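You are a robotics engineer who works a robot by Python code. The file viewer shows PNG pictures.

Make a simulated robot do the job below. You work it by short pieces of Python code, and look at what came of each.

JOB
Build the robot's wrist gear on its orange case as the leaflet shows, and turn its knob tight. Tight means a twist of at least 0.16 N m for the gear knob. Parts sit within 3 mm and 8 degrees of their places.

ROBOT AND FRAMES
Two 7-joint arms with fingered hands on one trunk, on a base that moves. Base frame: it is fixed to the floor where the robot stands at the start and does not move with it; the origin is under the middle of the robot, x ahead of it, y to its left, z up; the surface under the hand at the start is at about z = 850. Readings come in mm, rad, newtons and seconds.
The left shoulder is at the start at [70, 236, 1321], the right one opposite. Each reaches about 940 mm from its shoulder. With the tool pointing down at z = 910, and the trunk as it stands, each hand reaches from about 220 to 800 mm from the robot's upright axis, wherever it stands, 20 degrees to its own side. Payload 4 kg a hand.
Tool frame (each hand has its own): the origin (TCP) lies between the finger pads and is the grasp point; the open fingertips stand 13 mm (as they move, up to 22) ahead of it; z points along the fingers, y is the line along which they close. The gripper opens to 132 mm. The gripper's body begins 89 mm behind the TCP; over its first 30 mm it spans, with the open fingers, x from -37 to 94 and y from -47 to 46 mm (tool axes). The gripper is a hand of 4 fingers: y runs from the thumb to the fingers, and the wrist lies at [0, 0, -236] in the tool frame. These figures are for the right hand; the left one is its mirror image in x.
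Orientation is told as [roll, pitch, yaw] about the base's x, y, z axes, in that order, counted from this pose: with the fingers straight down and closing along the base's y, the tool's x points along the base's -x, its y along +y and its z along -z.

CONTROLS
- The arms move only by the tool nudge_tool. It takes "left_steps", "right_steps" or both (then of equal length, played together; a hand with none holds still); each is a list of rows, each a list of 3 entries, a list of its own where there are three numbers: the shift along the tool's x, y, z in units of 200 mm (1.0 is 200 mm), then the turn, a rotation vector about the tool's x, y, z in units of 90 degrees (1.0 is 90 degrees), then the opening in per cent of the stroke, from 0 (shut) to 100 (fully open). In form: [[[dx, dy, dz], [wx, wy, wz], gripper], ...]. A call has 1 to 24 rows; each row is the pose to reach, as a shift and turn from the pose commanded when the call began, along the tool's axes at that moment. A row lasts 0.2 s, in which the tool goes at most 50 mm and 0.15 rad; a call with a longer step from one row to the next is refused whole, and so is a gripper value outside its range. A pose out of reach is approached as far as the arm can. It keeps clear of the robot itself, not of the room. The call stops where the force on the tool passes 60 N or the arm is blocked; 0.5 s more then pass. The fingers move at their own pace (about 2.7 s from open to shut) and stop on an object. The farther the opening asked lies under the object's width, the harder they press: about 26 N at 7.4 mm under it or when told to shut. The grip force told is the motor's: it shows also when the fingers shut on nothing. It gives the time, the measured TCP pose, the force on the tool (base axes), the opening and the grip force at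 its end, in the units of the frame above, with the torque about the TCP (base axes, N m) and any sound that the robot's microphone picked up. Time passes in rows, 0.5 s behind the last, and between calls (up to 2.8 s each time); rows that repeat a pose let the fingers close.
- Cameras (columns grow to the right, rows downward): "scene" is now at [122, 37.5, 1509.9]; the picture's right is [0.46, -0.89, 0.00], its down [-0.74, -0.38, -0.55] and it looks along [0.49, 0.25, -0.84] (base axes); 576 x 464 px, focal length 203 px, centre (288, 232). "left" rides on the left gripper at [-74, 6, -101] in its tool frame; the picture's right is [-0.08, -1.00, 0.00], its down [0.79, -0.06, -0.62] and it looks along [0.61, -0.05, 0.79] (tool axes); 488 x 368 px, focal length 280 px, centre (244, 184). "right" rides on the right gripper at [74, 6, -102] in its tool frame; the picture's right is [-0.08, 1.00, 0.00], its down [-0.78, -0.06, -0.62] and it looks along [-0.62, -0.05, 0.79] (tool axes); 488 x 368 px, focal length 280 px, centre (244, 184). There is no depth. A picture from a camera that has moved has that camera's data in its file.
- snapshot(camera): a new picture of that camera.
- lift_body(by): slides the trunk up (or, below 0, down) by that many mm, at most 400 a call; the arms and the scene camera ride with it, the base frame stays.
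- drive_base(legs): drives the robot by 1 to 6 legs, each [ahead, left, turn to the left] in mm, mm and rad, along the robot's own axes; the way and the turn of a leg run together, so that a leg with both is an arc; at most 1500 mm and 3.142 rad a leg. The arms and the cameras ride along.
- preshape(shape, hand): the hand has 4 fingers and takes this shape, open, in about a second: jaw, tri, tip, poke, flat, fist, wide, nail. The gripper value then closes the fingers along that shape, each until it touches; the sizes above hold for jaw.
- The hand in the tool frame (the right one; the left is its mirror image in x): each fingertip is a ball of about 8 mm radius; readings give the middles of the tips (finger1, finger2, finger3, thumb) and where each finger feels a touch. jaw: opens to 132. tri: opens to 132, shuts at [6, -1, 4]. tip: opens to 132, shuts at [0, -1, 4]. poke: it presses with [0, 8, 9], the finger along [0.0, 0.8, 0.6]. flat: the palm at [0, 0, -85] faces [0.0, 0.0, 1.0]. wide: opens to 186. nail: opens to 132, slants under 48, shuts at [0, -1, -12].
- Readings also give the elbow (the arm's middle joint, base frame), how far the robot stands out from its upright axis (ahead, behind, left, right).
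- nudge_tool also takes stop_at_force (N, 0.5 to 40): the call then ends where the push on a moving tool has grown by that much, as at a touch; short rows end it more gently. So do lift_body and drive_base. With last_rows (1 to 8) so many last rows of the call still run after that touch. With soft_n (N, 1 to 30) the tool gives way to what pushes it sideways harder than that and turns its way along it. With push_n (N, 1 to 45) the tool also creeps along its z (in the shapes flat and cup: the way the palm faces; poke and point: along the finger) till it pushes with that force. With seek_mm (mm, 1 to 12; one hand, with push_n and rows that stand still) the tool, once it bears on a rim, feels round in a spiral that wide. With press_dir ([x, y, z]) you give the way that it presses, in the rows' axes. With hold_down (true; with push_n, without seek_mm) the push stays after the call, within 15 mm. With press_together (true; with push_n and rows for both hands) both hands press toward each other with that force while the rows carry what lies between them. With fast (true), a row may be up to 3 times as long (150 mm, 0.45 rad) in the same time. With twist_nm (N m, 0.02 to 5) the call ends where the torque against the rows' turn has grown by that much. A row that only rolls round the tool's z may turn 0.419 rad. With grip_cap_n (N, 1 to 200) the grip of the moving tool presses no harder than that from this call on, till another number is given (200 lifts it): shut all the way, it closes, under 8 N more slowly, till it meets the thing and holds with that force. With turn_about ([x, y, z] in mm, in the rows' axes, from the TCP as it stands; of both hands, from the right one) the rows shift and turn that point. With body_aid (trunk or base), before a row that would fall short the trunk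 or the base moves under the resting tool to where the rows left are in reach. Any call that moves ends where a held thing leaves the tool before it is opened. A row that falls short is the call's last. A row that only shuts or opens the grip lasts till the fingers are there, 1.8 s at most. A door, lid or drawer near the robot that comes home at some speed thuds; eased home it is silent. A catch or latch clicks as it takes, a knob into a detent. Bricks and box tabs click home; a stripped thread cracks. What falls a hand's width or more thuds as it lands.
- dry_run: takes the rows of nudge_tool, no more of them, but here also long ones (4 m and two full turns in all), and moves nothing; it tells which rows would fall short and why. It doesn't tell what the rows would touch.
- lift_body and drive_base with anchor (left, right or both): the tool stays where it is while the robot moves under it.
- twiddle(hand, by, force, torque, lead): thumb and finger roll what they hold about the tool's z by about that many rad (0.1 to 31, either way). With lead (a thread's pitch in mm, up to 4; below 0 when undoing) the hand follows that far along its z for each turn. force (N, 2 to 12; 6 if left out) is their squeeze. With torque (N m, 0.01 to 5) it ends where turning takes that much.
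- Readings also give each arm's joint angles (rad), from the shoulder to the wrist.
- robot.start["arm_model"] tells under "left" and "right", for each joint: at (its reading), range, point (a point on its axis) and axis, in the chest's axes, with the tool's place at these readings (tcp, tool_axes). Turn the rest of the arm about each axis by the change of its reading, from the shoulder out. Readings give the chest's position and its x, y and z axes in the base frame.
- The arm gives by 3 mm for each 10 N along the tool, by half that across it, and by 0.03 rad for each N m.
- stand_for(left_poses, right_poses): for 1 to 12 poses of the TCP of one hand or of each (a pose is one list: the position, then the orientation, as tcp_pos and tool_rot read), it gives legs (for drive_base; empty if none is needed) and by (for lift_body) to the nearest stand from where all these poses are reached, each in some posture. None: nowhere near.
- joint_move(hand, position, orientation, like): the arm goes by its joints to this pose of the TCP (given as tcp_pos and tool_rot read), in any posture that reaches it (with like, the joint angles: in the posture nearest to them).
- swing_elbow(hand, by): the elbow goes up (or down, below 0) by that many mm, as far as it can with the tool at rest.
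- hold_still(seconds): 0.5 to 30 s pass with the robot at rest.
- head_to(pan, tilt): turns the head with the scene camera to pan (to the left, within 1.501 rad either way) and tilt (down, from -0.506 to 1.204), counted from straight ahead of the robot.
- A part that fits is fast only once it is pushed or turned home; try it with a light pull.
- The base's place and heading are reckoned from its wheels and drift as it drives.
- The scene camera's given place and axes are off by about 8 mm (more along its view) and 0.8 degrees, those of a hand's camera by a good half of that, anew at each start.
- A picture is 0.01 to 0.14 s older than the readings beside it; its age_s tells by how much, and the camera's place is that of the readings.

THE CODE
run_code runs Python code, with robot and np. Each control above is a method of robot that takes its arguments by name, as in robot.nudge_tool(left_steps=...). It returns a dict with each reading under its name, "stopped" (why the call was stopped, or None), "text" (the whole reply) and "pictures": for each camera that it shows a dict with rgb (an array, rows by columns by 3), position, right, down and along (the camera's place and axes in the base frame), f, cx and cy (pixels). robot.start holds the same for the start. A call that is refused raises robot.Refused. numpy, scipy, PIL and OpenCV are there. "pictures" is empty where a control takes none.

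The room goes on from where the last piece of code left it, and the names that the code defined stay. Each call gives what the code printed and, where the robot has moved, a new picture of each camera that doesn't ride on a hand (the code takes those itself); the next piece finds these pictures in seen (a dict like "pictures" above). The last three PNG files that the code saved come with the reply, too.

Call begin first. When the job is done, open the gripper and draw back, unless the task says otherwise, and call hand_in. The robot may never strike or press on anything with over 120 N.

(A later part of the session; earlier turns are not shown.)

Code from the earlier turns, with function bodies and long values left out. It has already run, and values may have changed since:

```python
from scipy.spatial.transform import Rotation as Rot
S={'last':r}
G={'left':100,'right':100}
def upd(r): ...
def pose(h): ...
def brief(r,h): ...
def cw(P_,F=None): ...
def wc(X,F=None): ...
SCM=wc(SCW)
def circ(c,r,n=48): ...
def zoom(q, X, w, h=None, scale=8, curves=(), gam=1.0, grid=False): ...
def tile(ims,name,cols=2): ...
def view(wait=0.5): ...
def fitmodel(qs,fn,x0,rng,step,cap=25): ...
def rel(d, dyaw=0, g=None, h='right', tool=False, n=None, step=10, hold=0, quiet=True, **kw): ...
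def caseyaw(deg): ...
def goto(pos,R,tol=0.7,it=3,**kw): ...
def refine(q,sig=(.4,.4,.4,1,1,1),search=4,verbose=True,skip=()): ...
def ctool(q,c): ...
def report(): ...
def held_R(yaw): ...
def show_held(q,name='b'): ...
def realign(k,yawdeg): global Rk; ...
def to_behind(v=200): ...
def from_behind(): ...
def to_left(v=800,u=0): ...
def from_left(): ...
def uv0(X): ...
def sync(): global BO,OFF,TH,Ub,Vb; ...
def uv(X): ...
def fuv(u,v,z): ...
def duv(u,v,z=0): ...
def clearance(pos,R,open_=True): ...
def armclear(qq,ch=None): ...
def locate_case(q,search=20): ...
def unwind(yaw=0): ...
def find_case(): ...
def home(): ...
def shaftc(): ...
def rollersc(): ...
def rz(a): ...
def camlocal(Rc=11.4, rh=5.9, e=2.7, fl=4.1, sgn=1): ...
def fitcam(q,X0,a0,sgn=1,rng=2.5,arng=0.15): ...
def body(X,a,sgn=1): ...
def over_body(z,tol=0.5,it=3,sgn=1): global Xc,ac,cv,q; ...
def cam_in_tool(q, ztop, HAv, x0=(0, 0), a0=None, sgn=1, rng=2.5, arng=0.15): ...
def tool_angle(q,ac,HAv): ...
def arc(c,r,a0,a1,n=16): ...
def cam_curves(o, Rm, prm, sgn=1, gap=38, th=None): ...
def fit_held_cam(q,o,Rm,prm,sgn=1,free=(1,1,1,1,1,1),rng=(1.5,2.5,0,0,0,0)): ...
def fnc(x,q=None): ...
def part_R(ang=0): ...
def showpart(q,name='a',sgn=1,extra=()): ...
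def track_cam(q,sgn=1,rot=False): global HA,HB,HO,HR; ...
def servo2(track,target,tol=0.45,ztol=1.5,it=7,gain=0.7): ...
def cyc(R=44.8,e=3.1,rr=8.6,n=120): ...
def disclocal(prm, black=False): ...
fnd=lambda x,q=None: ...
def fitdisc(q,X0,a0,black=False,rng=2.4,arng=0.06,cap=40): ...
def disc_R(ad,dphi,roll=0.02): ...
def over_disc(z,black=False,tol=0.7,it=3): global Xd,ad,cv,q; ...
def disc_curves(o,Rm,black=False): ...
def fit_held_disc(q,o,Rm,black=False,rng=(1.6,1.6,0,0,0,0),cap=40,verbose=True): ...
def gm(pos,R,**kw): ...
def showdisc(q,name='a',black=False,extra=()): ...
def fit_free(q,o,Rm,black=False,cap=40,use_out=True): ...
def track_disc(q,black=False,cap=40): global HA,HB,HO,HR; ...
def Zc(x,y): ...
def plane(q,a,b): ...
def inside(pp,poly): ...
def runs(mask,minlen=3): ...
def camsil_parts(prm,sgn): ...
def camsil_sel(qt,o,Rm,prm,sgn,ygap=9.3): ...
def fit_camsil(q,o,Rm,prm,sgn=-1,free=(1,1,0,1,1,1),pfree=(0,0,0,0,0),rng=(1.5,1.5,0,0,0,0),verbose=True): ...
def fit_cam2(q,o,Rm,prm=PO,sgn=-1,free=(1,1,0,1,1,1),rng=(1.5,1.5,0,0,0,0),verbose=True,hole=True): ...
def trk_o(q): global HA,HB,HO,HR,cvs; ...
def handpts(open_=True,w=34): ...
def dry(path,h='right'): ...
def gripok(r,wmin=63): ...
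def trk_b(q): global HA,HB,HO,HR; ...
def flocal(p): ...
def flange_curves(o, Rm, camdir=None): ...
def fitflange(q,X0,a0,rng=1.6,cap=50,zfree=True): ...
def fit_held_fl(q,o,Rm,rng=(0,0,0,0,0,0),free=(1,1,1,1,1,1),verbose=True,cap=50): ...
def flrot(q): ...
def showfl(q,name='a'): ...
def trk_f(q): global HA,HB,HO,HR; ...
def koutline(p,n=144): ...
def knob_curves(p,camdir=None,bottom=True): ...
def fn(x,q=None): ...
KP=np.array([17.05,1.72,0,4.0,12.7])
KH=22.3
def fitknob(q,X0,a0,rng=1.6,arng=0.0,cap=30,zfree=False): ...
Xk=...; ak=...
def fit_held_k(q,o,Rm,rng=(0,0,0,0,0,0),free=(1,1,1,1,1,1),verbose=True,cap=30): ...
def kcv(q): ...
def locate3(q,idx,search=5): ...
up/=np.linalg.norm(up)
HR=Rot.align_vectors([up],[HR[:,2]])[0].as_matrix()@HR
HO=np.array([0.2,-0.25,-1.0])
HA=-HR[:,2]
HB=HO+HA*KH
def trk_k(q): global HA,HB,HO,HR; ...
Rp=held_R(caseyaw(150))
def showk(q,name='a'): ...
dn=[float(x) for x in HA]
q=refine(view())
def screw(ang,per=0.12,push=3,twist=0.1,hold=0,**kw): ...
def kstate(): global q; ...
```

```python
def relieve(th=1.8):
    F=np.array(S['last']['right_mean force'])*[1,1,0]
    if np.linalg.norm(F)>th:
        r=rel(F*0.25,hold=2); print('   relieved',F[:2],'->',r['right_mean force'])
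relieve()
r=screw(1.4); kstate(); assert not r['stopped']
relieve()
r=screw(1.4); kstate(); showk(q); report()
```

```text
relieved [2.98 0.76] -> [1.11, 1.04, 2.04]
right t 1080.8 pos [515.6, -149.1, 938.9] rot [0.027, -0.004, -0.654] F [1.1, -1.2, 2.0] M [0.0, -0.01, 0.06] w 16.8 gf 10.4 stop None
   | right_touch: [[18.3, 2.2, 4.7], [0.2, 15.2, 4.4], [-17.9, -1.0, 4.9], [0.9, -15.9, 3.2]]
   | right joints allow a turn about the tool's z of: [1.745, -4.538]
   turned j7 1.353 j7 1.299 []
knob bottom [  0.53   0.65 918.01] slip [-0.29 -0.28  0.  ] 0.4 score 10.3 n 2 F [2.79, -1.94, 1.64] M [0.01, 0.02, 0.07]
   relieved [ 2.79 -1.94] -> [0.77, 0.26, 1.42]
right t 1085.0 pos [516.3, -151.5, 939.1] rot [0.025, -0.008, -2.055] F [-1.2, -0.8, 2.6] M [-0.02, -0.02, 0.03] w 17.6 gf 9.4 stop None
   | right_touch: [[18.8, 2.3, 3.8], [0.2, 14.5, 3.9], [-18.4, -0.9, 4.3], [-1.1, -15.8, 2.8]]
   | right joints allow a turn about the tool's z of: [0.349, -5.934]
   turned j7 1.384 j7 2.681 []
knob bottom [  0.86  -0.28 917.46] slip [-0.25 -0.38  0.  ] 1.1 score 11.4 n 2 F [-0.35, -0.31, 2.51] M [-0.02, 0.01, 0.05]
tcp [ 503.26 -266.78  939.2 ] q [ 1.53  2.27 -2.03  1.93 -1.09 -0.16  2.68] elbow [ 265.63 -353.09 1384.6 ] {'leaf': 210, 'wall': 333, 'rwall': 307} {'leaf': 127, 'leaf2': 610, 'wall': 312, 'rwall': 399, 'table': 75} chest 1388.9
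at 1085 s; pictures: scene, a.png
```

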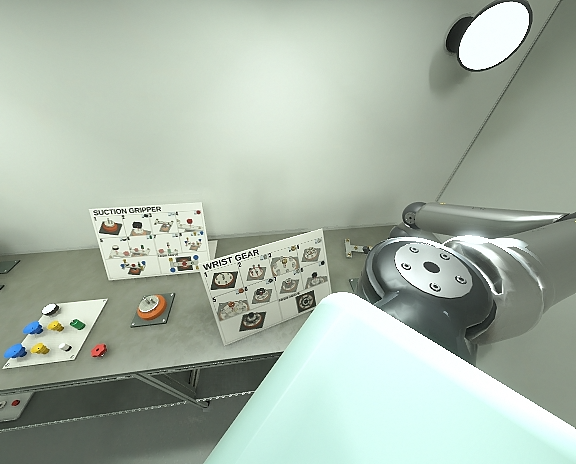

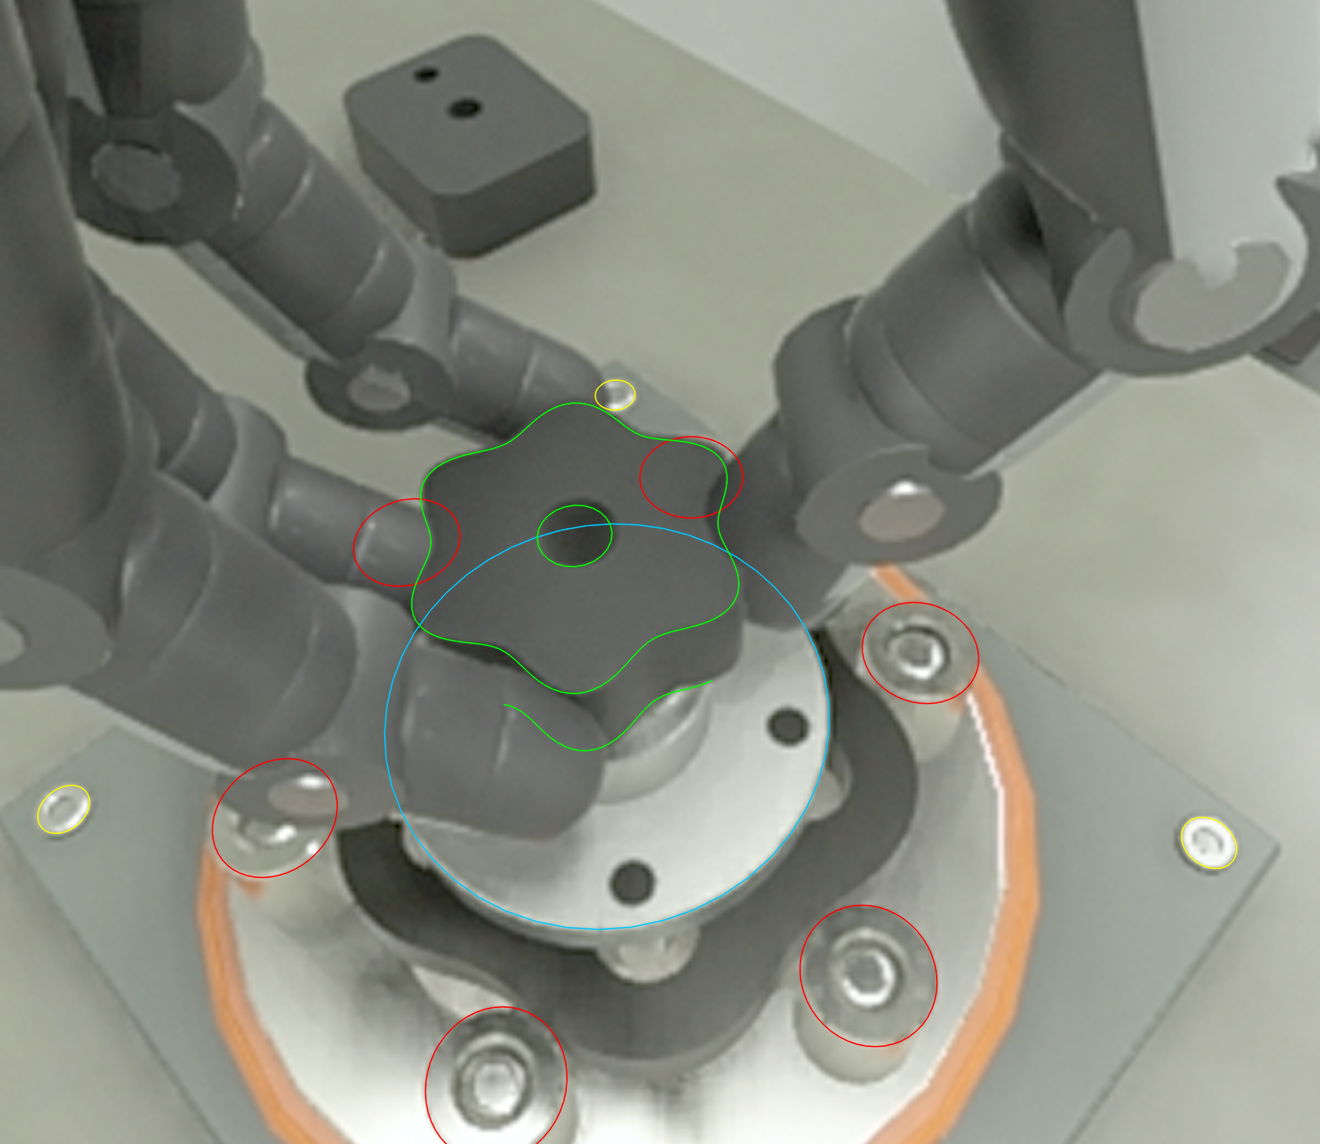

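```python
def rewind(deg=300):
    global q,Xk,ak,HR
    q=refine(view(),verbose=False); t0,Rt=q['tool']
    o,Rm,s_=fit_held_k(q,HO,HR,free=(1,1,0,0,0,1),verbose=False)
    Xk=cw([0,0,0])*[1,1,0]+[0,0,(t0+Rt@o)[2]]; xk=Rt@Rm[:,0]; ak=np.arctan2(xk[1],xk[0])
    r=rel([0,0,0],g=42,hold=3); assert r['right_width']>48 and not r.get('right_touch'),r['text']
    for k in range(2):
        rows=[[[0,0,0],[float(v) for v in -HA*np.radians(deg/2)*j/19/(np.pi/2)],float(G['right'])] for j in range(1,20)]
        r=upd(robot.nudge_tool(right_steps=rows,turn_about=[float(v) for v in HO+HA*12])); assert not r['stopped'] and not r.get('right_touch'),r['text']
    ak+=np.radians(60*round(deg/60))
    for i in range(4):
        q=refine(view(),verbose=False); t0,Rt=q['tool']
        X_,a_,s_,cv=fitknob(q,Xk,ak,arng=0.06 if i==0 else 0); ak=a_
        Rw=rz(ak)@HR.T; w=Rot.from_matrix(Rw@Rt.T).as_rotvec(); e_=X_*[0.5,0.5,1]+Xk*[0.5,0.5,0]-(t0+Rt@HO)
        print('  knob',wc(X_),round(s_,1),'err',e_,'w deg',np.degrees(w),'j7',S['last']['right_joint angles'][6]); assert s_>7
        if (np.hypot(*e_[:2])<0.8 and abs(e_[2])<1.3 and np.linalg.norm(w)<0.025) or i==3: break
        rel(e_*0.8,w if np.linalg.norm(w)>0.012 else 0)
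    return cv
cv=rewind()
tile([zoom(q,(244,160),300,260,4.4,cv,gam=0.55)[0]],'a',1)
```

```text
knob [  0.65  -1.45 939.72] 16.6 err [-2.96  0.94 -0.42] w deg [ 0.27 -0.18  1.27] j7 -2.302
  knob [  0.13  -0.54 939.72] 18.1 err [ 0.23 -0.24  1.72] w deg [-0.29  0.04 -0.3 ] j7 -2.328
  knob [ -0.02  -0.27 939.72] 18.2 err [0.13 0.03 0.68] w deg [-0.32  0.01 -0.07] j7 -2.328
at 1099 s; pictures: scene, a.png
```

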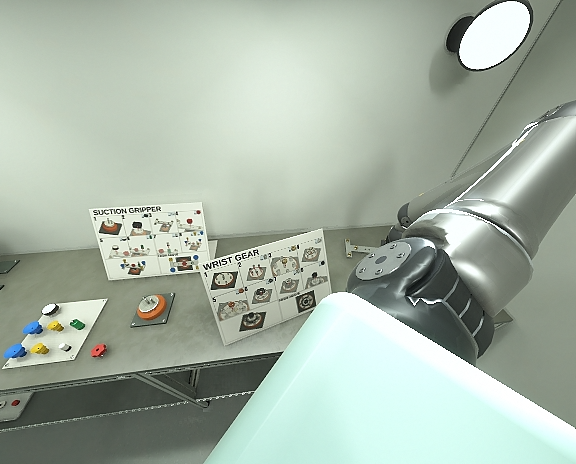

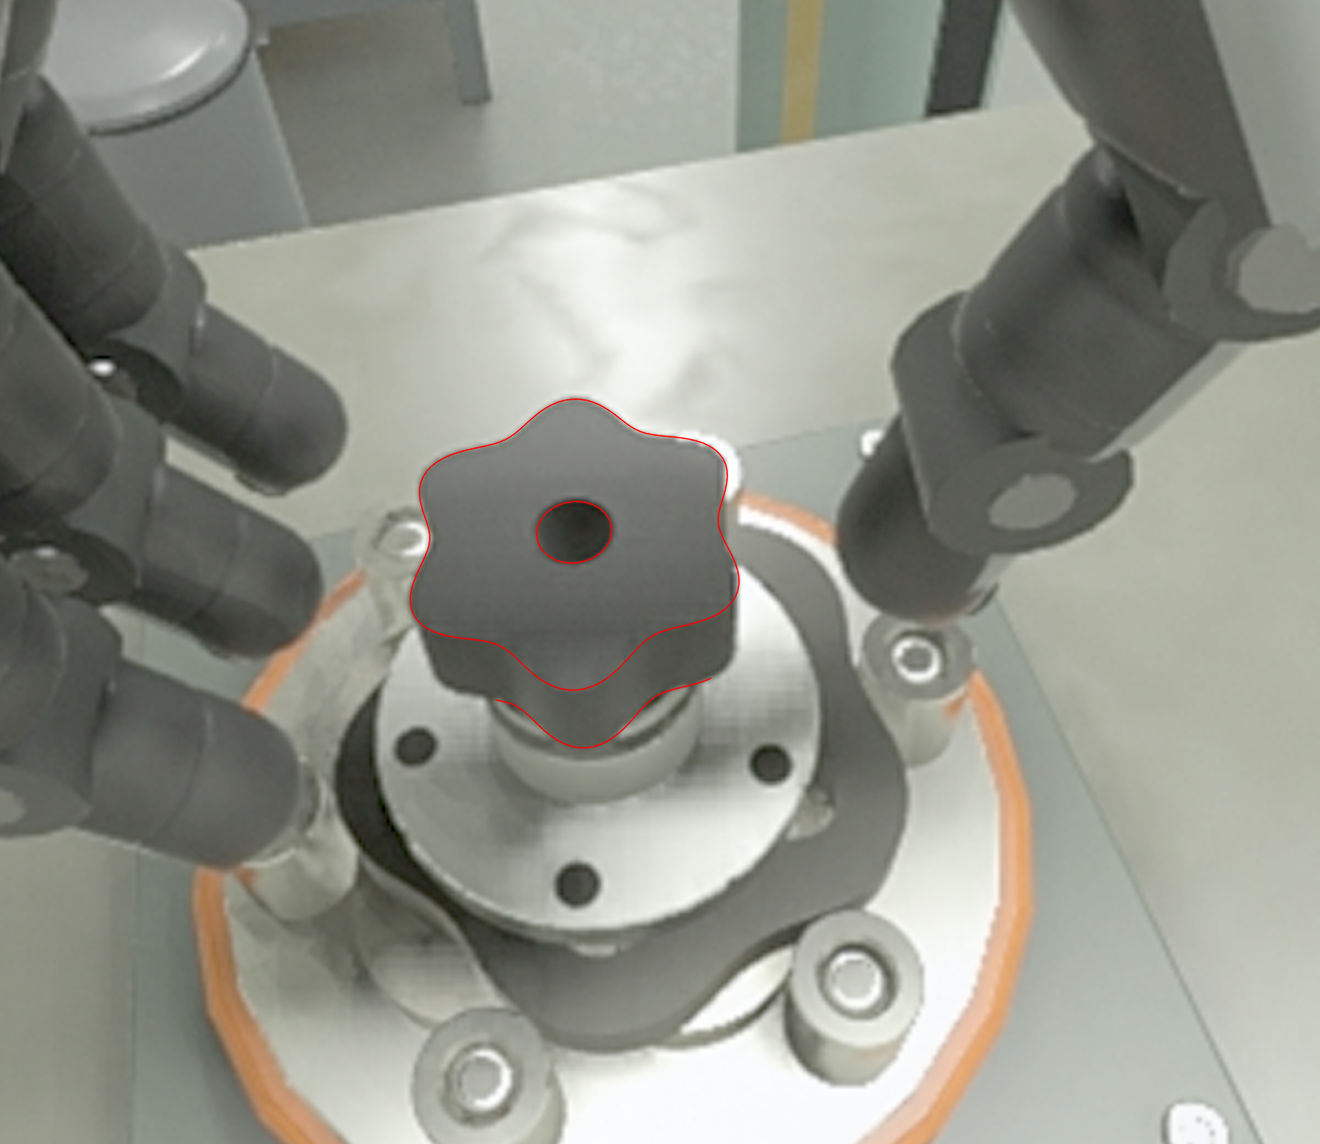

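```python
def regrip(cap=10):
    r=rel([0,0,0],g=0,hold=9,grip_cap_n=cap); print('grip',r['right_gripper_force'],r['right_fingertips'],r.get('right_touch'),r['right_mean force'],r['right_moment']); relieve()
regrip()
for k in range(3):
    r=screw(np.radians(100),per=0.11); kstate()
    if r['stopped']: break
    relieve()
showk(q)
```

```text
grip 9.9 [[22.8, 6.4, 4.4], [0.2, 21.3, 4.4], [-23.4, 4.3, 6.1], [0.4, -22.5, 3.2]] [[17.8, 2.0, 5.6], [-0.5, 14.5, 5.4], [-18.4, 0.0, 4.9], [-0.7, -15.5, 4.0]] [0.05, 0.03, 0.06] [-0.01, 0.0, 0.04]
right t 1106.2 pos [516.2, -149.0, 937.4] rot [0.025, -0.016, 1.452] F [2.5, 0.8, 2.3] M [0.02, -0.03, 0.03] w 16.2 gf 10.0 stop None
   | right_touch: [[18.1, 2.9, 3.7], [-0.8, 14.8, 6.0], [-18.6, 0.0, 4.4], [0.0, -16.1, 4.4]]
   | right joints allow a turn about the tool's z of: [3.84, -2.443]
   turned j7 1.674 j7 -0.654 []
knob bottom [ -1.53   0.56 915.35] slip [-1.15 -0.09  0.  ] 0.5 score 17.1 n 1 F [2.72, 0.88, 2.37] M [0.01, -0.04, 0.04]
   relieved [2.72 0.88] -> [1.19, 0.94, 1.49]
right t 1110.9 pos [516.2, -151.7, 936.8] rot [0.028, -0.008, -0.29] F [1.9, -1.1, 1.4] M [-0.05, 0.01, 0.0] w 16.8 gf 9.6 stop None
   | right_touch: [[17.5, 2.0, 5.6], [0.4, 14.6, 4.6], [-17.9, 0.1, 5.5], [-1.8, -14.7, 3.1]]
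   | right joints allow a turn about the tool's z of: [2.094, -4.189]
   turned j7 1.67 j7 1.012 []
knob bottom [  0.85   1.84 915.71] slip [-1.4   0.36  0.  ] 0.1 score 9.1 n 3 F [0.34, -1.54, 1.67] M [-0.02, 0.02, 0.0]
right t 1115.0 pos [514.6, -149.5, 935.9] rot [0.029, -0.002, -2.032] F [-0.8, -2.4, 2.0] M [-0.04, 0.04, 0.03] w 16.8 gf 10.1 stop None
   | right_touch: [[18.5, 2.5, 4.7], [0.4, 15.0, 4.7], [-18.1, -0.5, 4.2], [-1.1, -15.2, 3.5]]
   | right joints allow a turn about the tool's z of: [0.349, -5.934]
   turned j7 1.708 j7 2.719 []
knob bottom [  1.51  -0.66 915.01] slip [-1.27  0.44  0.  ] 0.4 score 9.5 n 2 F [-0.34, -0.91, 2.02] M [-0.02, 0.02, 0.03]
at 1115 s; pictures: scene, a.png
```

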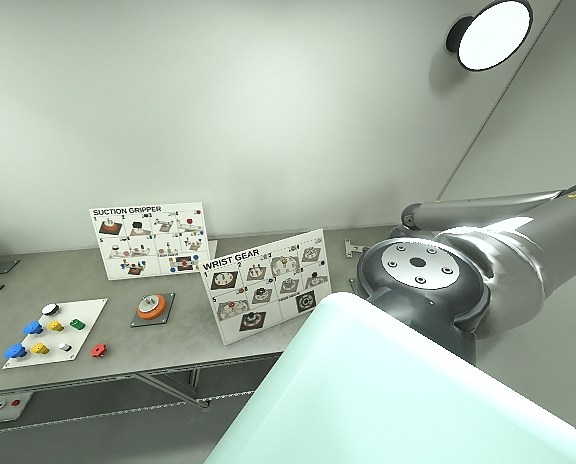

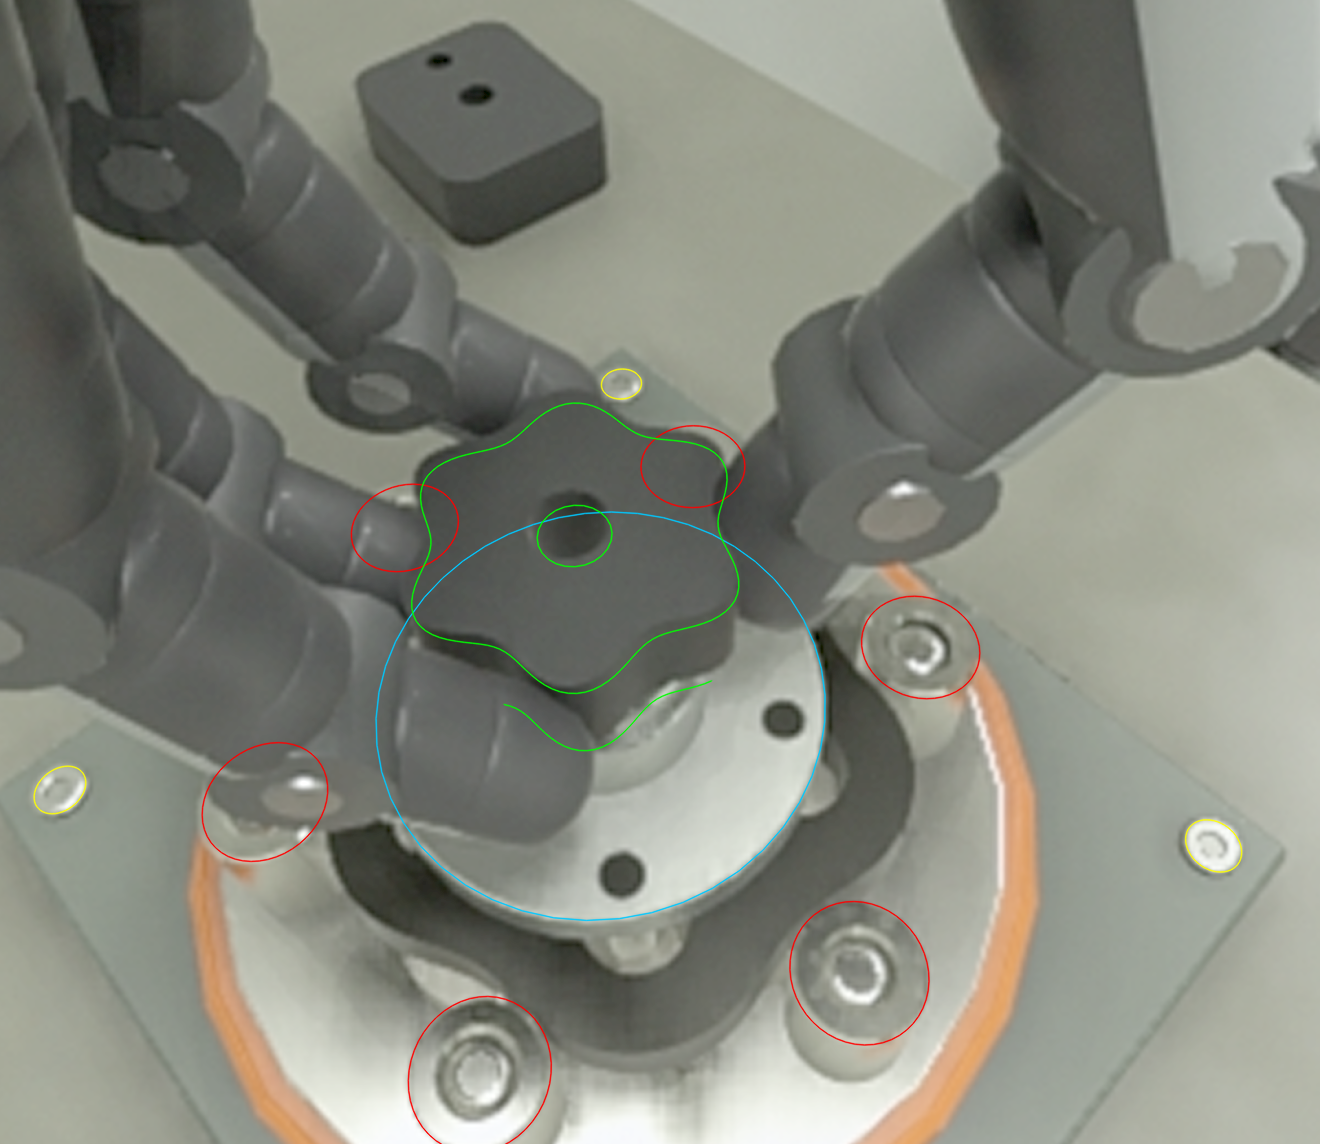

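```python
def knob_z(q,z0,a0,cap=30):
    X0=cw([0,0,z0]); loc=knob_curves(KP,rz(-a0)@(q['position']-X0)); side=np.cross(q['position']-X0,[0,0,1]); side/=np.linalg.norm(side)
    fn=lambda x,q=None:[c@rz(x[1]/16).T+X0+[0,0,x[0]]+side*x[2] for c in loc]
    x,s_=fitmodel(q,fn,[0,a0*16,0],[3,1.8,0.8],[.75,.9,.8],cap=cap)
    return z0+x[0],x[1]/16,s_,fn(x),X0+[0,0,x[0]]+side*x[2]
ZK=938.5
def kstate():
    global q,ZK,ak,cv
    q=refine(view(),verbose=False); xk=q['tool'][1]@HR[:,0]; a0=np.arctan2(xk[1],xk[0])
    ZK,ak,s_,cv,X_=knob_z(q,ZK,a0)
    print('knob bottom z',round(ZK-KH,2),'slip deg',np.degrees(ak-a0).round(1),'in tool',q['tool'][1].T@(X_-q['tool'][0]),'score',round(s_,1),'n',q.get('nscrew'),'F',S['last']['right_mean force'],'M',S['last']['right_moment'])
def rewind(deg=300):
    global q,ak,ZK,cv
    kstate()
    r=rel([0,0,0],g=42,hold=3); assert r['right_width']>48 and not r.get('right_touch'),r['text']
    kstate()
    for k in range(2):
        rows=[[[0,0,0],[float(v) for v in -HA*np.radians(deg/2)*j/19/(np.pi/2)],float(G['right'])] for j in range(1,20)]
        r=upd(robot.nudge_tool(right_steps=rows,turn_about=[float(v) for v in HO+HA*12])); assert not r['stopped'] and not r.get('right_touch'),r['text']
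    ak+=np.radians(60*round(deg/60))
    for i in range(4):
        q=refine(view(),verbose=False); t0,Rt=q['tool']
        ZK,ak,s_,cv,X_=knob_z(q,ZK,ak)
        Rw=rz(ak)@HR.T; w=Rot.from_matrix(Rw@Rt.T).as_rotvec(); e_=X_+[0,0,0.5]-(t0+Rt@HO)
        print('  knob bottom',round(ZK-KH,2),round(s_,1),'err',e_,'w deg',np.degrees(w),'j7',S['last']['right_joint angles'][6]); assert s_>7
        if (np.hypot(*e_[:2])<0.8 and abs(e_[2])<1.3 and np.linalg.norm(w)<0.025) or i==3: break
        rel(e_*0.8,w if np.linalg.norm(w)>0.012 else 0)
def stroke(per=0.11,twist=0.1):
    regrip()
    for k in range(3):
        r=screw(np.radians(100),per=per,twist=twist,push=2); kstate()
        if r['stopped']: return False
        relieve()
    return True
rewind(); ok=stroke()
tile([zoom(q,(244,160),300,260,4.4,cv,gam=0.55)[0]],'a',1)
```

```text
knob bottom z 917.73 slip deg -0.1 in tool [ 0.36  0.33 -3.66] score 12.2 n 2 F [-0.2, -0.14, 1.46] M [-0.04, -0.01, -0.01]
knob bottom z 917.77 slip deg -0.1 in tool [-0.61 -0.41 -4.07] score 15.9 n 1 F [0.12, -0.21, -0.17] M [0.02, 0.0, 0.04]
  knob bottom 917.77 18.7 err [-0.67 -0.11  4.01] w deg [-0.29  0.26  0.17] j7 -2.258
  knob bottom 917.07 18.6 err [-0.87  0.16  0.78] w deg [-0.29  0.28  0.25] j7 -2.258
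  knob bottom 916.97 18.3 err [ 0.25 -0.13  0.13] w deg [-0.32  0.25 -0.07] j7 -2.258
grip 7.3 [[23.5, 7.2, 5.0], [-0.5, 22.1, 4.4], [-22.6, 6.3, 5.2], [0.0, -21.8, 3.4]] [[17.8, 2.1, 5.1], [-0.1, 15.8, 4.6], [-16.7, 2.3, 4.3], [0.7, -14.7, 3.4]] [0.07, 0.31, 0.1] [-0.01, 0.0, -0.01]
right t 1136.6 pos [515.6, -150.2, 938.6] rot [0.028, -0.01, 1.458] F [3.3, 0.1, 2.2] M [-0.01, -0.05, 0.03] w 17.5 gf 9.9 stop None
   | right_touch: [[18.8, 2.2, 5.3], [-0.4, 16.6, 4.9], [-17.7, 0.8, 4.0], [0.4, -15.1, 3.7]]
   | right joints allow a turn about the tool's z of: [3.84, -2.618]
   turned j7 1.665 j7 -0.592 []
knob bottom z 917.48 slip deg 1.9 in tool [ 0.03  0.44 -1.62] score 18.7 n 1 F [2.79, 0.28, 2.2] M [-0.01, -0.03, 0.06]
   relieved [2.79 0.28] -> [3.1, 0.26, 2.48]
right t 1141.5 pos [515.5, -151.1, 938.2] rot [0.029, -0.007, -0.289] F [3.2, -0.9, 2.8] M [0.01, -0.02, 0.03] w 16.5 gf 10.1 stop None
   | right_touch: [[17.4, 2.1, 5.1], [0.6, 15.7, 4.9], [-17.5, 1.7, 4.4], [0.9, -14.9, 3.2]]
   | right joints allow a turn about the tool's z of: [2.094, -4.363]
   turned j7 1.667 j7 1.077 []
knob bottom z 917.49 slip deg 2.0 in tool [ 0.14  0.87 -1.97] score 10.3 n 2 F [2.78, -1.41, 1.82] M [0.02, 0.01, 0.05]
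   relieved [ 2.78 -1.41] -> [1.61, -0.77, 0.3]
right t 1146.4 pos [514.3, -149.7, 937.1] rot [0.026, -0.002, -2.03] F [-0.5, 1.4, 1.2] M [-0.03, 0.04, 0.02] w 16.7 gf 8.4 stop None
   | right_touch: [[18.0, 3.5, 5.5], [-1.6, 16.4, 5.1], [-18.3, 2.2, 5.2], [0.1, -15.6, 4.1]]
   | right joints allow a turn about the tool's z of: [0.349, -6.109]
   turned j7 1.704 j7 2.779 []
knob bottom z 916.86 slip deg 2.5 in tool [ 0.36  0.73 -2.14] score 11.9 n 3 F [-1.89, 0.68, 2.83] M [-0.01, 0.01, 0.02]
   relieved [-1.89  0.68] -> [-2.09, 0.79, 1.73]
at 1148 s; pictures: scene, a.png
```

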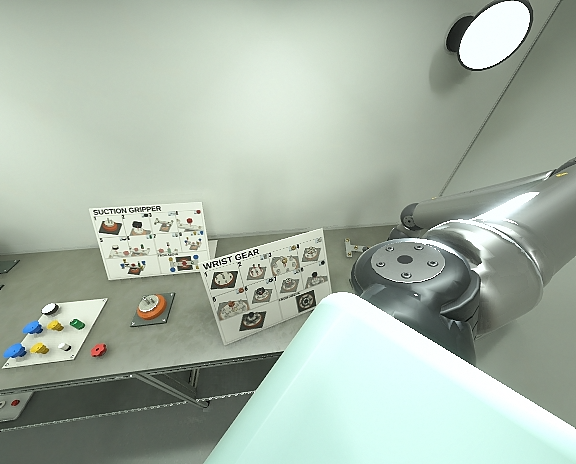

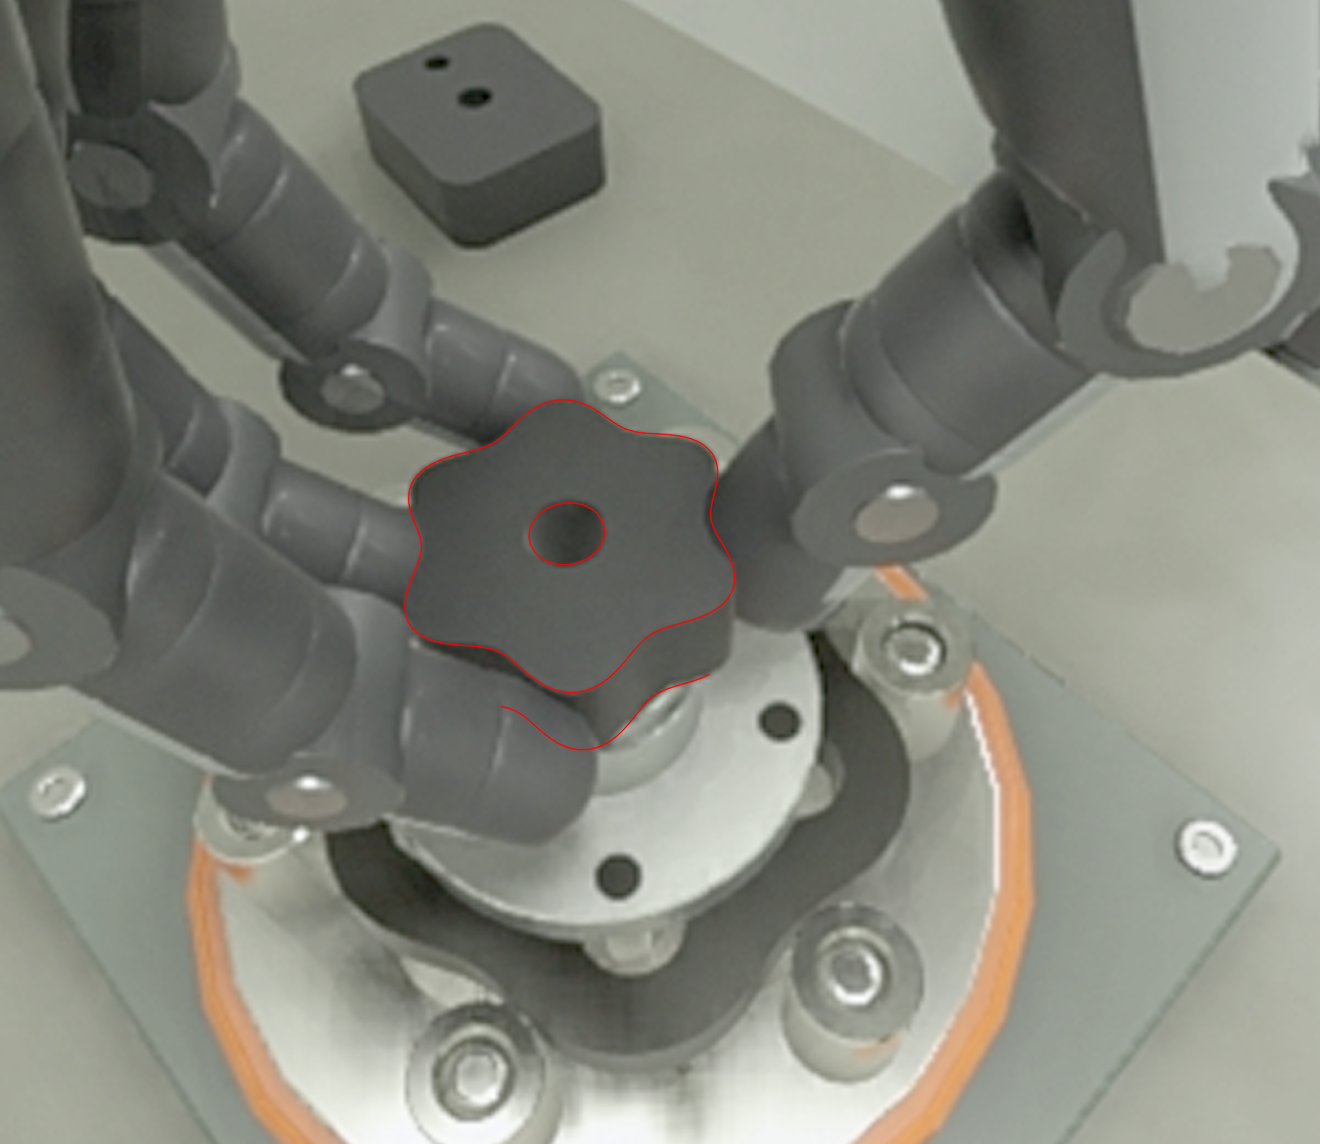

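```python
for n_ in range(2):
    rewind(); ok=stroke(per=0.075)
    print('=== stroke done, free' if ok else '=== stopped')
    if not ok: break
tile([zoom(q,(244,160),300,260,4.4,cv,gam=0.55)[0]],'a',1)
```

```text
knob bottom z 916.82 slip deg 2.1 in tool [ 0.34  0.58 -2.43] score 11.5 n 3 F [-2.5, 0.28, 2.43] M [-0.02, 0.0, -0.01]
knob bottom z 916.65 slip deg 1.8 in tool [-0.16 -0.36 -3.04] score 16.6 n 2 F [0.4, 0.04, 0.13] M [0.04, -0.03, 0.03]
  knob bottom 916.26 19.0 err [-0.06  0.36  1.87] w deg [-0.27 -0.24  1.88] j7 -2.211
  knob bottom 915.98 18.1 err [0.64 1.34 0.22] w deg [0.01 0.25 0.15] j7 -2.241
  knob bottom 916.0 17.9 err [-0.23 -0.36  0.18] w deg [-0.    0.2   0.25] j7 -2.239
grip 9.1 [[23.0, 6.6, 4.7], [0.0, 21.6, 6.0], [-22.7, 6.2, 5.5], [-0.3, -21.4, 2.4]] [[18.5, 2.5, 5.4], [0.1, 15.2, 4.9], [-17.9, 2.1, 5.1], [-0.5, -14.6, 4.3]] [0.04, -0.16, 0.12] [-0.06, 0.02, 0.01]
right t 1171.0 pos [515.6, -151.6, 937.5] rot [0.023, -0.006, 1.492] F [3.0, -1.1, 1.1] M [0.02, 0.01, 0.04] w 17.0 gf 10.1 stop None
   | right_touch: [[17.8, 1.7, 3.4], [0.1, 16.0, 4.8], [-17.7, 1.8, 4.6], [-0.1, -14.7, 3.2]]
   | right joints allow a turn about the tool's z of: [3.84, -2.618]
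   turned j7 1.663 j7 -0.576 []
knob bottom z 916.12 slip deg 1.8 in tool [-0.38  0.57 -1.94] score 18.3 n 1 F [2.44, -0.47, 1.7] M [-0.02, -0.01, 0.03]
   relieved [ 2.44 -0.47] -> [2.15, 0.38, -0.25]
right t 1177.3 pos [514.8, -151.7, 935.6] rot [0.03, -0.01, -0.258] F [-0.1, -2.8, 2.4] M [-0.01, -0.02, 0.05] w 17.7 gf 10.5 stop None
   | right_touch: [[17.4, 1.8, 3.8], [-0.7, 15.7, 4.9], [-17.5, 2.4, 4.5], [-0.8, -14.4, 3.0]]
   | right joints allow a turn about the tool's z of: [2.094, -4.363]
   turned j7 1.671 j7 1.093 []
knob bottom z 916.04 slip deg 2.1 in tool [-0.09  0.96 -2.66] score 9.8 n 1 F [-0.07, -1.82, 1.91] M [-0.04, 0.02, 0.05]
   relieved [-0.07 -1.82] -> [-0.08, -1.65, 2.01]
right t 1183.7 pos [515.0, -149.6, 934.5] rot [0.031, -0.007, -1.997] F [-0.1, 2.7, 3.2] M [-0.01, 0.01, 0.06] w 17.0 gf 9.5 stop None
   | right_touch: [[18.7, 1.7, 4.7], [-0.5, 16.5, 5.0], [-17.7, 1.5, 5.1], [-0.7, -15.3, 2.9]]
   | right joints allow a turn about the tool's z of: [0.175, -6.109]
   turned j7 1.702 j7 2.791 []
knob bottom z 915.74 slip deg 2.4 in tool [ 0.15  0.69 -2.79] score 11.8 n 3 F [-0.72, 2.13, 3.14] M [0.03, 0.02, 0.02]
   relieved [-0.72  2.13] -> [-0.75, 1.65, 1.27]
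=== stroke done, free
knob bottom z 915.74 slip deg 2.3 in tool [ 0.07  0.74 -2.64] score 11.9 n 3 F [-0.43, 1.47, 1.64] M [-0.01, 0.01, 0.07]
knob bottom z 915.3 slip deg 2.2 in tool [-0.44  0.68 -3.24] score 17.0 n 2 F [-0.16, -0.33, 0.02] M [0.05, 0.0, 0.04]
  knob bottom 914.94 18.6 err [-0.23  0.01  2.94] w deg [0.11 0.25 2.06] j7 -2.201
  knob bottom 915.68 18.2 err [-0.02  1.11  0.17] w deg [0.14 0.25 0.32] j7 -2.236
  knob bottom 915.7 18.0 err [-0.13 -0.9  -0.05] w deg [0.12 0.28 0.56] j7 -2.232
  knob bottom 915.75 18.4 err [-0.15 -0.86 -0.05] w deg [0.12 0.29 0.43] j7 -2.234
grip 7.5 [[22.5, 5.9, 5.2], [0.8, 21.4, 5.4], [-22.8, 5.8, 3.8], [-0.2, -22.1, 3.2]] [[17.9, 3.1, 4.5], [0.3, 16.1, 4.9], [-18.7, 1.9, 4.2], [0.3, -14.4, 3.4]] [0.09, 0.2, 0.05] [0.0, 0.01, -0.02]
right t 1208.3 pos [514.7, -150.4, 936.2] rot [0.024, -0.006, 1.525] F [4.1, 0.5, 2.2] M [-0.05, -0.01, 0.04] w 17.1 gf 9.9 stop None
   | right_touch: [[18.9, 2.9, 3.7], [-0.4, 15.8, 5.5], [-17.5, 1.5, 4.0], [-0.8, -15.2, 4.3]]
   | right joints allow a turn about the tool's z of: [3.84, -2.618]
   turned j7 1.662 j7 -0.572 []
knob bottom z 915.63 slip deg 1.7 in tool [ 0.03  0.8  -1.8 ] score 18.3 n 1 F [3.92, 0.33, 2.04] M [-0.05, 0.0, 0.01]
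   relieved [3.92 0.33] -> [2.14, 0.55, 2.07]
right t 1214.6 pos [515.4, -151.1, 934.8] rot [0.028, -0.003, -0.217] F [0.0, -2.7, 1.8] M [-0.01, -0.02, 0.02] w 17.5 gf 10.0 stop None
   | right_touch: [[18.5, 2.6, 4.6], [-0.1, 15.9, 4.2], [-18.3, 2.0, 4.4], [1.1, -13.8, 2.9]]
   | right joints allow a turn about the tool's z of: [2.094, -4.363]
   turned j7 1.661 j7 1.089 []
knob bottom z 915.32 slip deg 1.3 in tool [ 0.31  1.04 -2.4 ] score 10.4 n 1 F [0.19, -2.68, 2.06] M [0.05, -0.01, 0.03]
   relieved [ 0.19 -2.68] -> [0.6, -3.26, 2.34]
right t 1219.0 pos [514.1, -150.9, 935.1] rot [0.025, -0.007, -1.121] F [0.0, -1.1, 1.4] M [-0.02, -0.02, 0.08] w 18.3 gf 10.7 stop stopped in row 14 (right hand): the torque grew by the amount asked; the commanded pose is now the measured one
   | right_touch: [[18.7, 3.5, 5.3], [0.1, 17.3, 4.0], [-18.5, 2.0, 4.3], [0.5, -13.9, 3.4]]
   | right joints allow a turn about the tool's z of: [1.047, -5.236]
   | stopped in row 14 (right hand): the torque grew by the amount asked; the commanded pose is now the measured one
   turned j7 0.878 j7 1.967 []
knob bottom z 915.34 slip deg 2.4 in tool [ 0.23  1.41 -2.37] score 11.8 n 1 F [-0.57, -0.64, 1.14] M [-0.01, 0.0, 0.0]
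=== stopped
at 1219 s; pictures: scene, a.png
```

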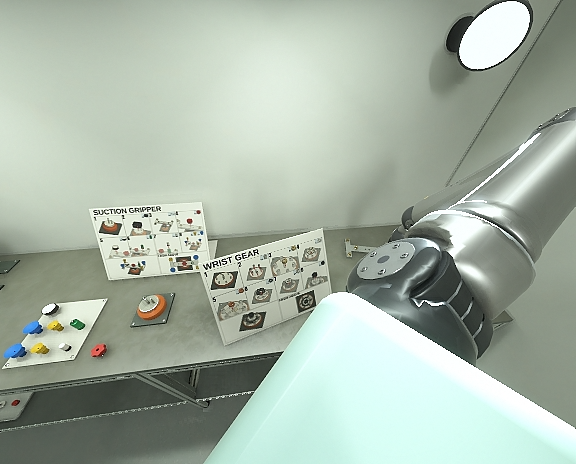

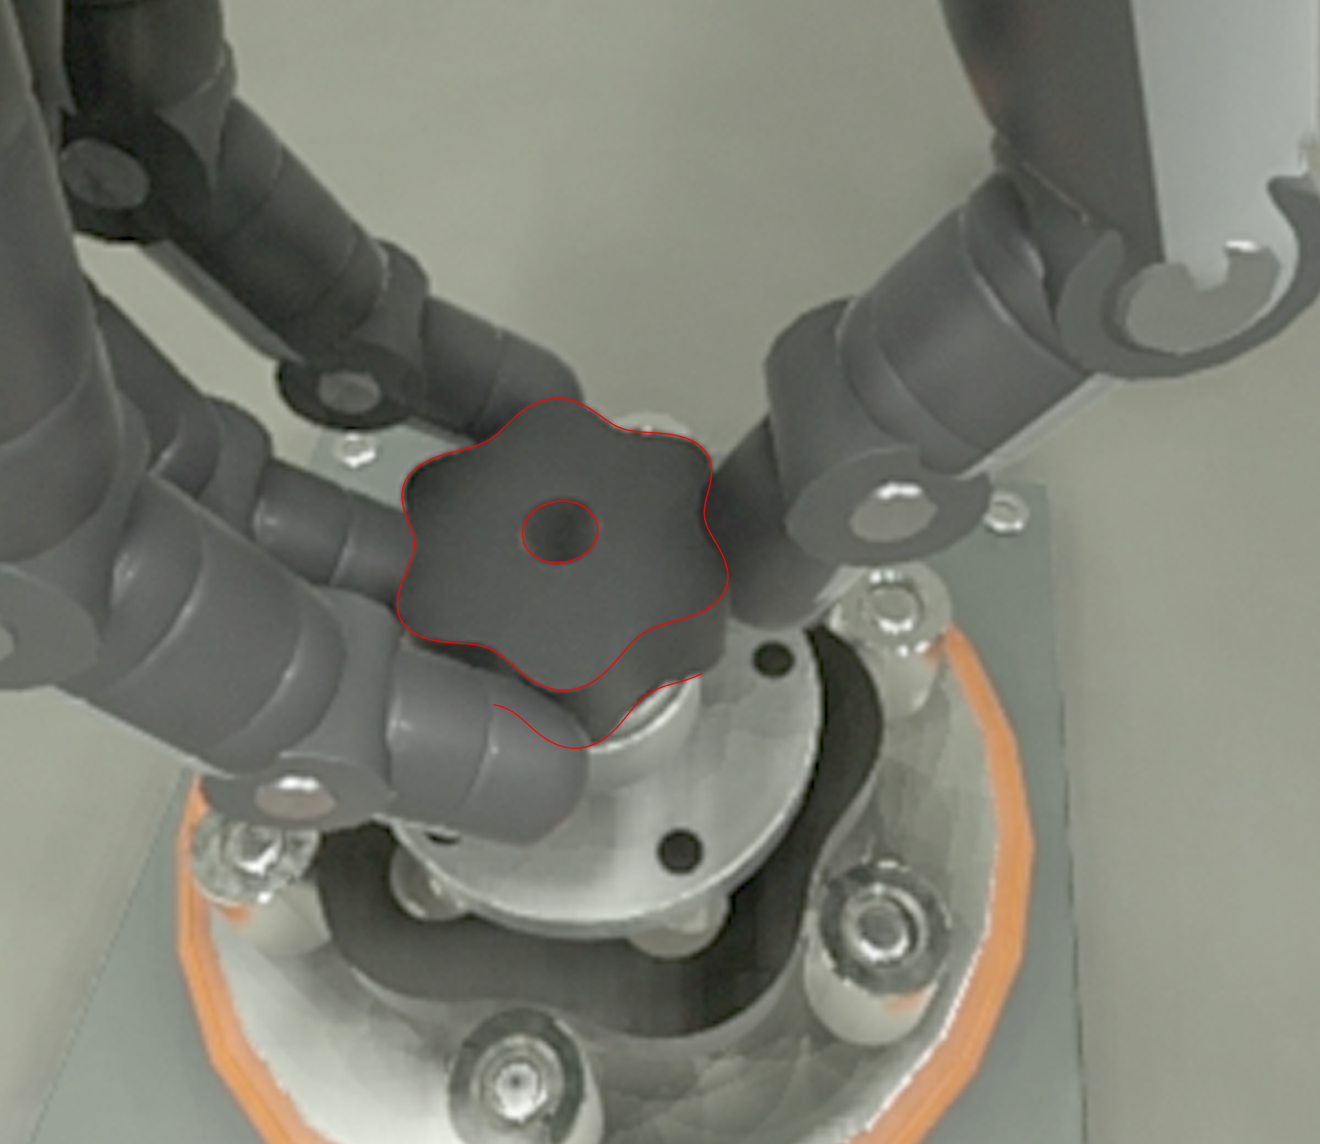

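```python
def mz(n=5):
    M=[];F=[]
    for i in range(n):
        r=upd(robot.hold_still(seconds=0.5)); M.append(r['right_moment']); F.append(r['right_mean force'])
    return np.mean(M,0),np.mean(F,0),np.std(M,0)[2]
def step(ang,twist=0.2,per=0.03,n=4):
    k=int(np.ceil(abs(ang)/per))
    rows=[[[0,0,0],[float(v) for v in HA*ang*j/k/(np.pi/2)],float(G['right'])] for j in range(1,k+1)]
    r=upd(robot.nudge_tool(right_steps=rows,turn_about=[float(v) for v in HO+HA*12],twist_nm=twist)); m0=r['right_moment'][2]; st=r['stopped']
    snd=[l for l in r['text'].split('\n') if any(w in l.lower() for w in ('sound','heard','crack','click'))]
    M,F,sd=mz(n); print('yaw',r['right_tool_rot'][2],'j7',r['right_joint angles'][6],'Mz end',m0,'mean',M.round(3),'F',F.round(1),'gf',S['last']['right_gripper_force'],st,snd); return (M[2]*n+m0)/(n+1),st
print(mz())
for i in range(6):
    m,st=step(0.1,twist=0.15)
    if m>0.11 or st: break
kstate()
```

```text
(array([-0.  , -0.01,  0.07]), array([-1.06, -0.18,  1.32]), np.float64(0.023151673805580454))
yaw -1.211 j7 2.058 Mz end 0.18 mean [-0.01  0.01  0.2 ] F [-1.3 -0.   0. ] gf 10.1 stopped in row 4 (right hand): the torque grew by the amount asked; the commanded pose is now the measured one []
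no screws
knob bottom z 914.36 slip deg 4.7 in tool [-0.26  1.11 -1.16] score 11.7 n None F [-1.26, -0.07, -0.08] M [0.06, -0.01, 0.18]
at 1227 s; pictures: scene
```

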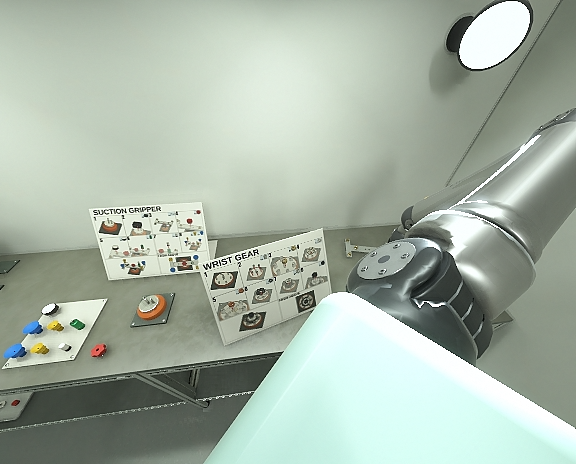

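```python
r=rel([0,0,0],hold=5,grip_cap_n=14); print(r['right_gripper_force'],mz(4))
for i in range(5):
    m,st=step(0.03,twist=0.12,per=0.015,n=6)
    if m>0.255 or st: break
kstate()
tile([zoom(q,(244,160),300,260,4.4,cv,gam=0.55)[0]],'a',1)
```

```text
13.9 (array([ 0.03, -0.01,  0.17]), array([-0.68,  0.14, -0.14]), np.float64(0.012990381056766576))
yaw -1.239 j7 2.084 Mz end 0.22 mean [0.   0.03 0.19] F [-1.1 -0.2  0.3] gf 13.9 None []
yaw -1.271 j7 2.114 Mz end 0.24 mean [-0.01 -0.01  0.23] F [0.6 0.4 0.2] gf 13.8 None []
yaw -1.295 j7 2.136 Mz end 0.27 mean [ 0.03 -0.    0.25] F [1.6 1.  0. ] gf 14.0 None []
no screws
knob bottom z 914.49 slip deg 6.2 in tool [ 0.17  1.68 -1.58] score 11.9 n None F [1.61, 0.81, -0.21] M [0.03, -0.04, 0.25]
at 1242 s; pictures: scene, a.png
```

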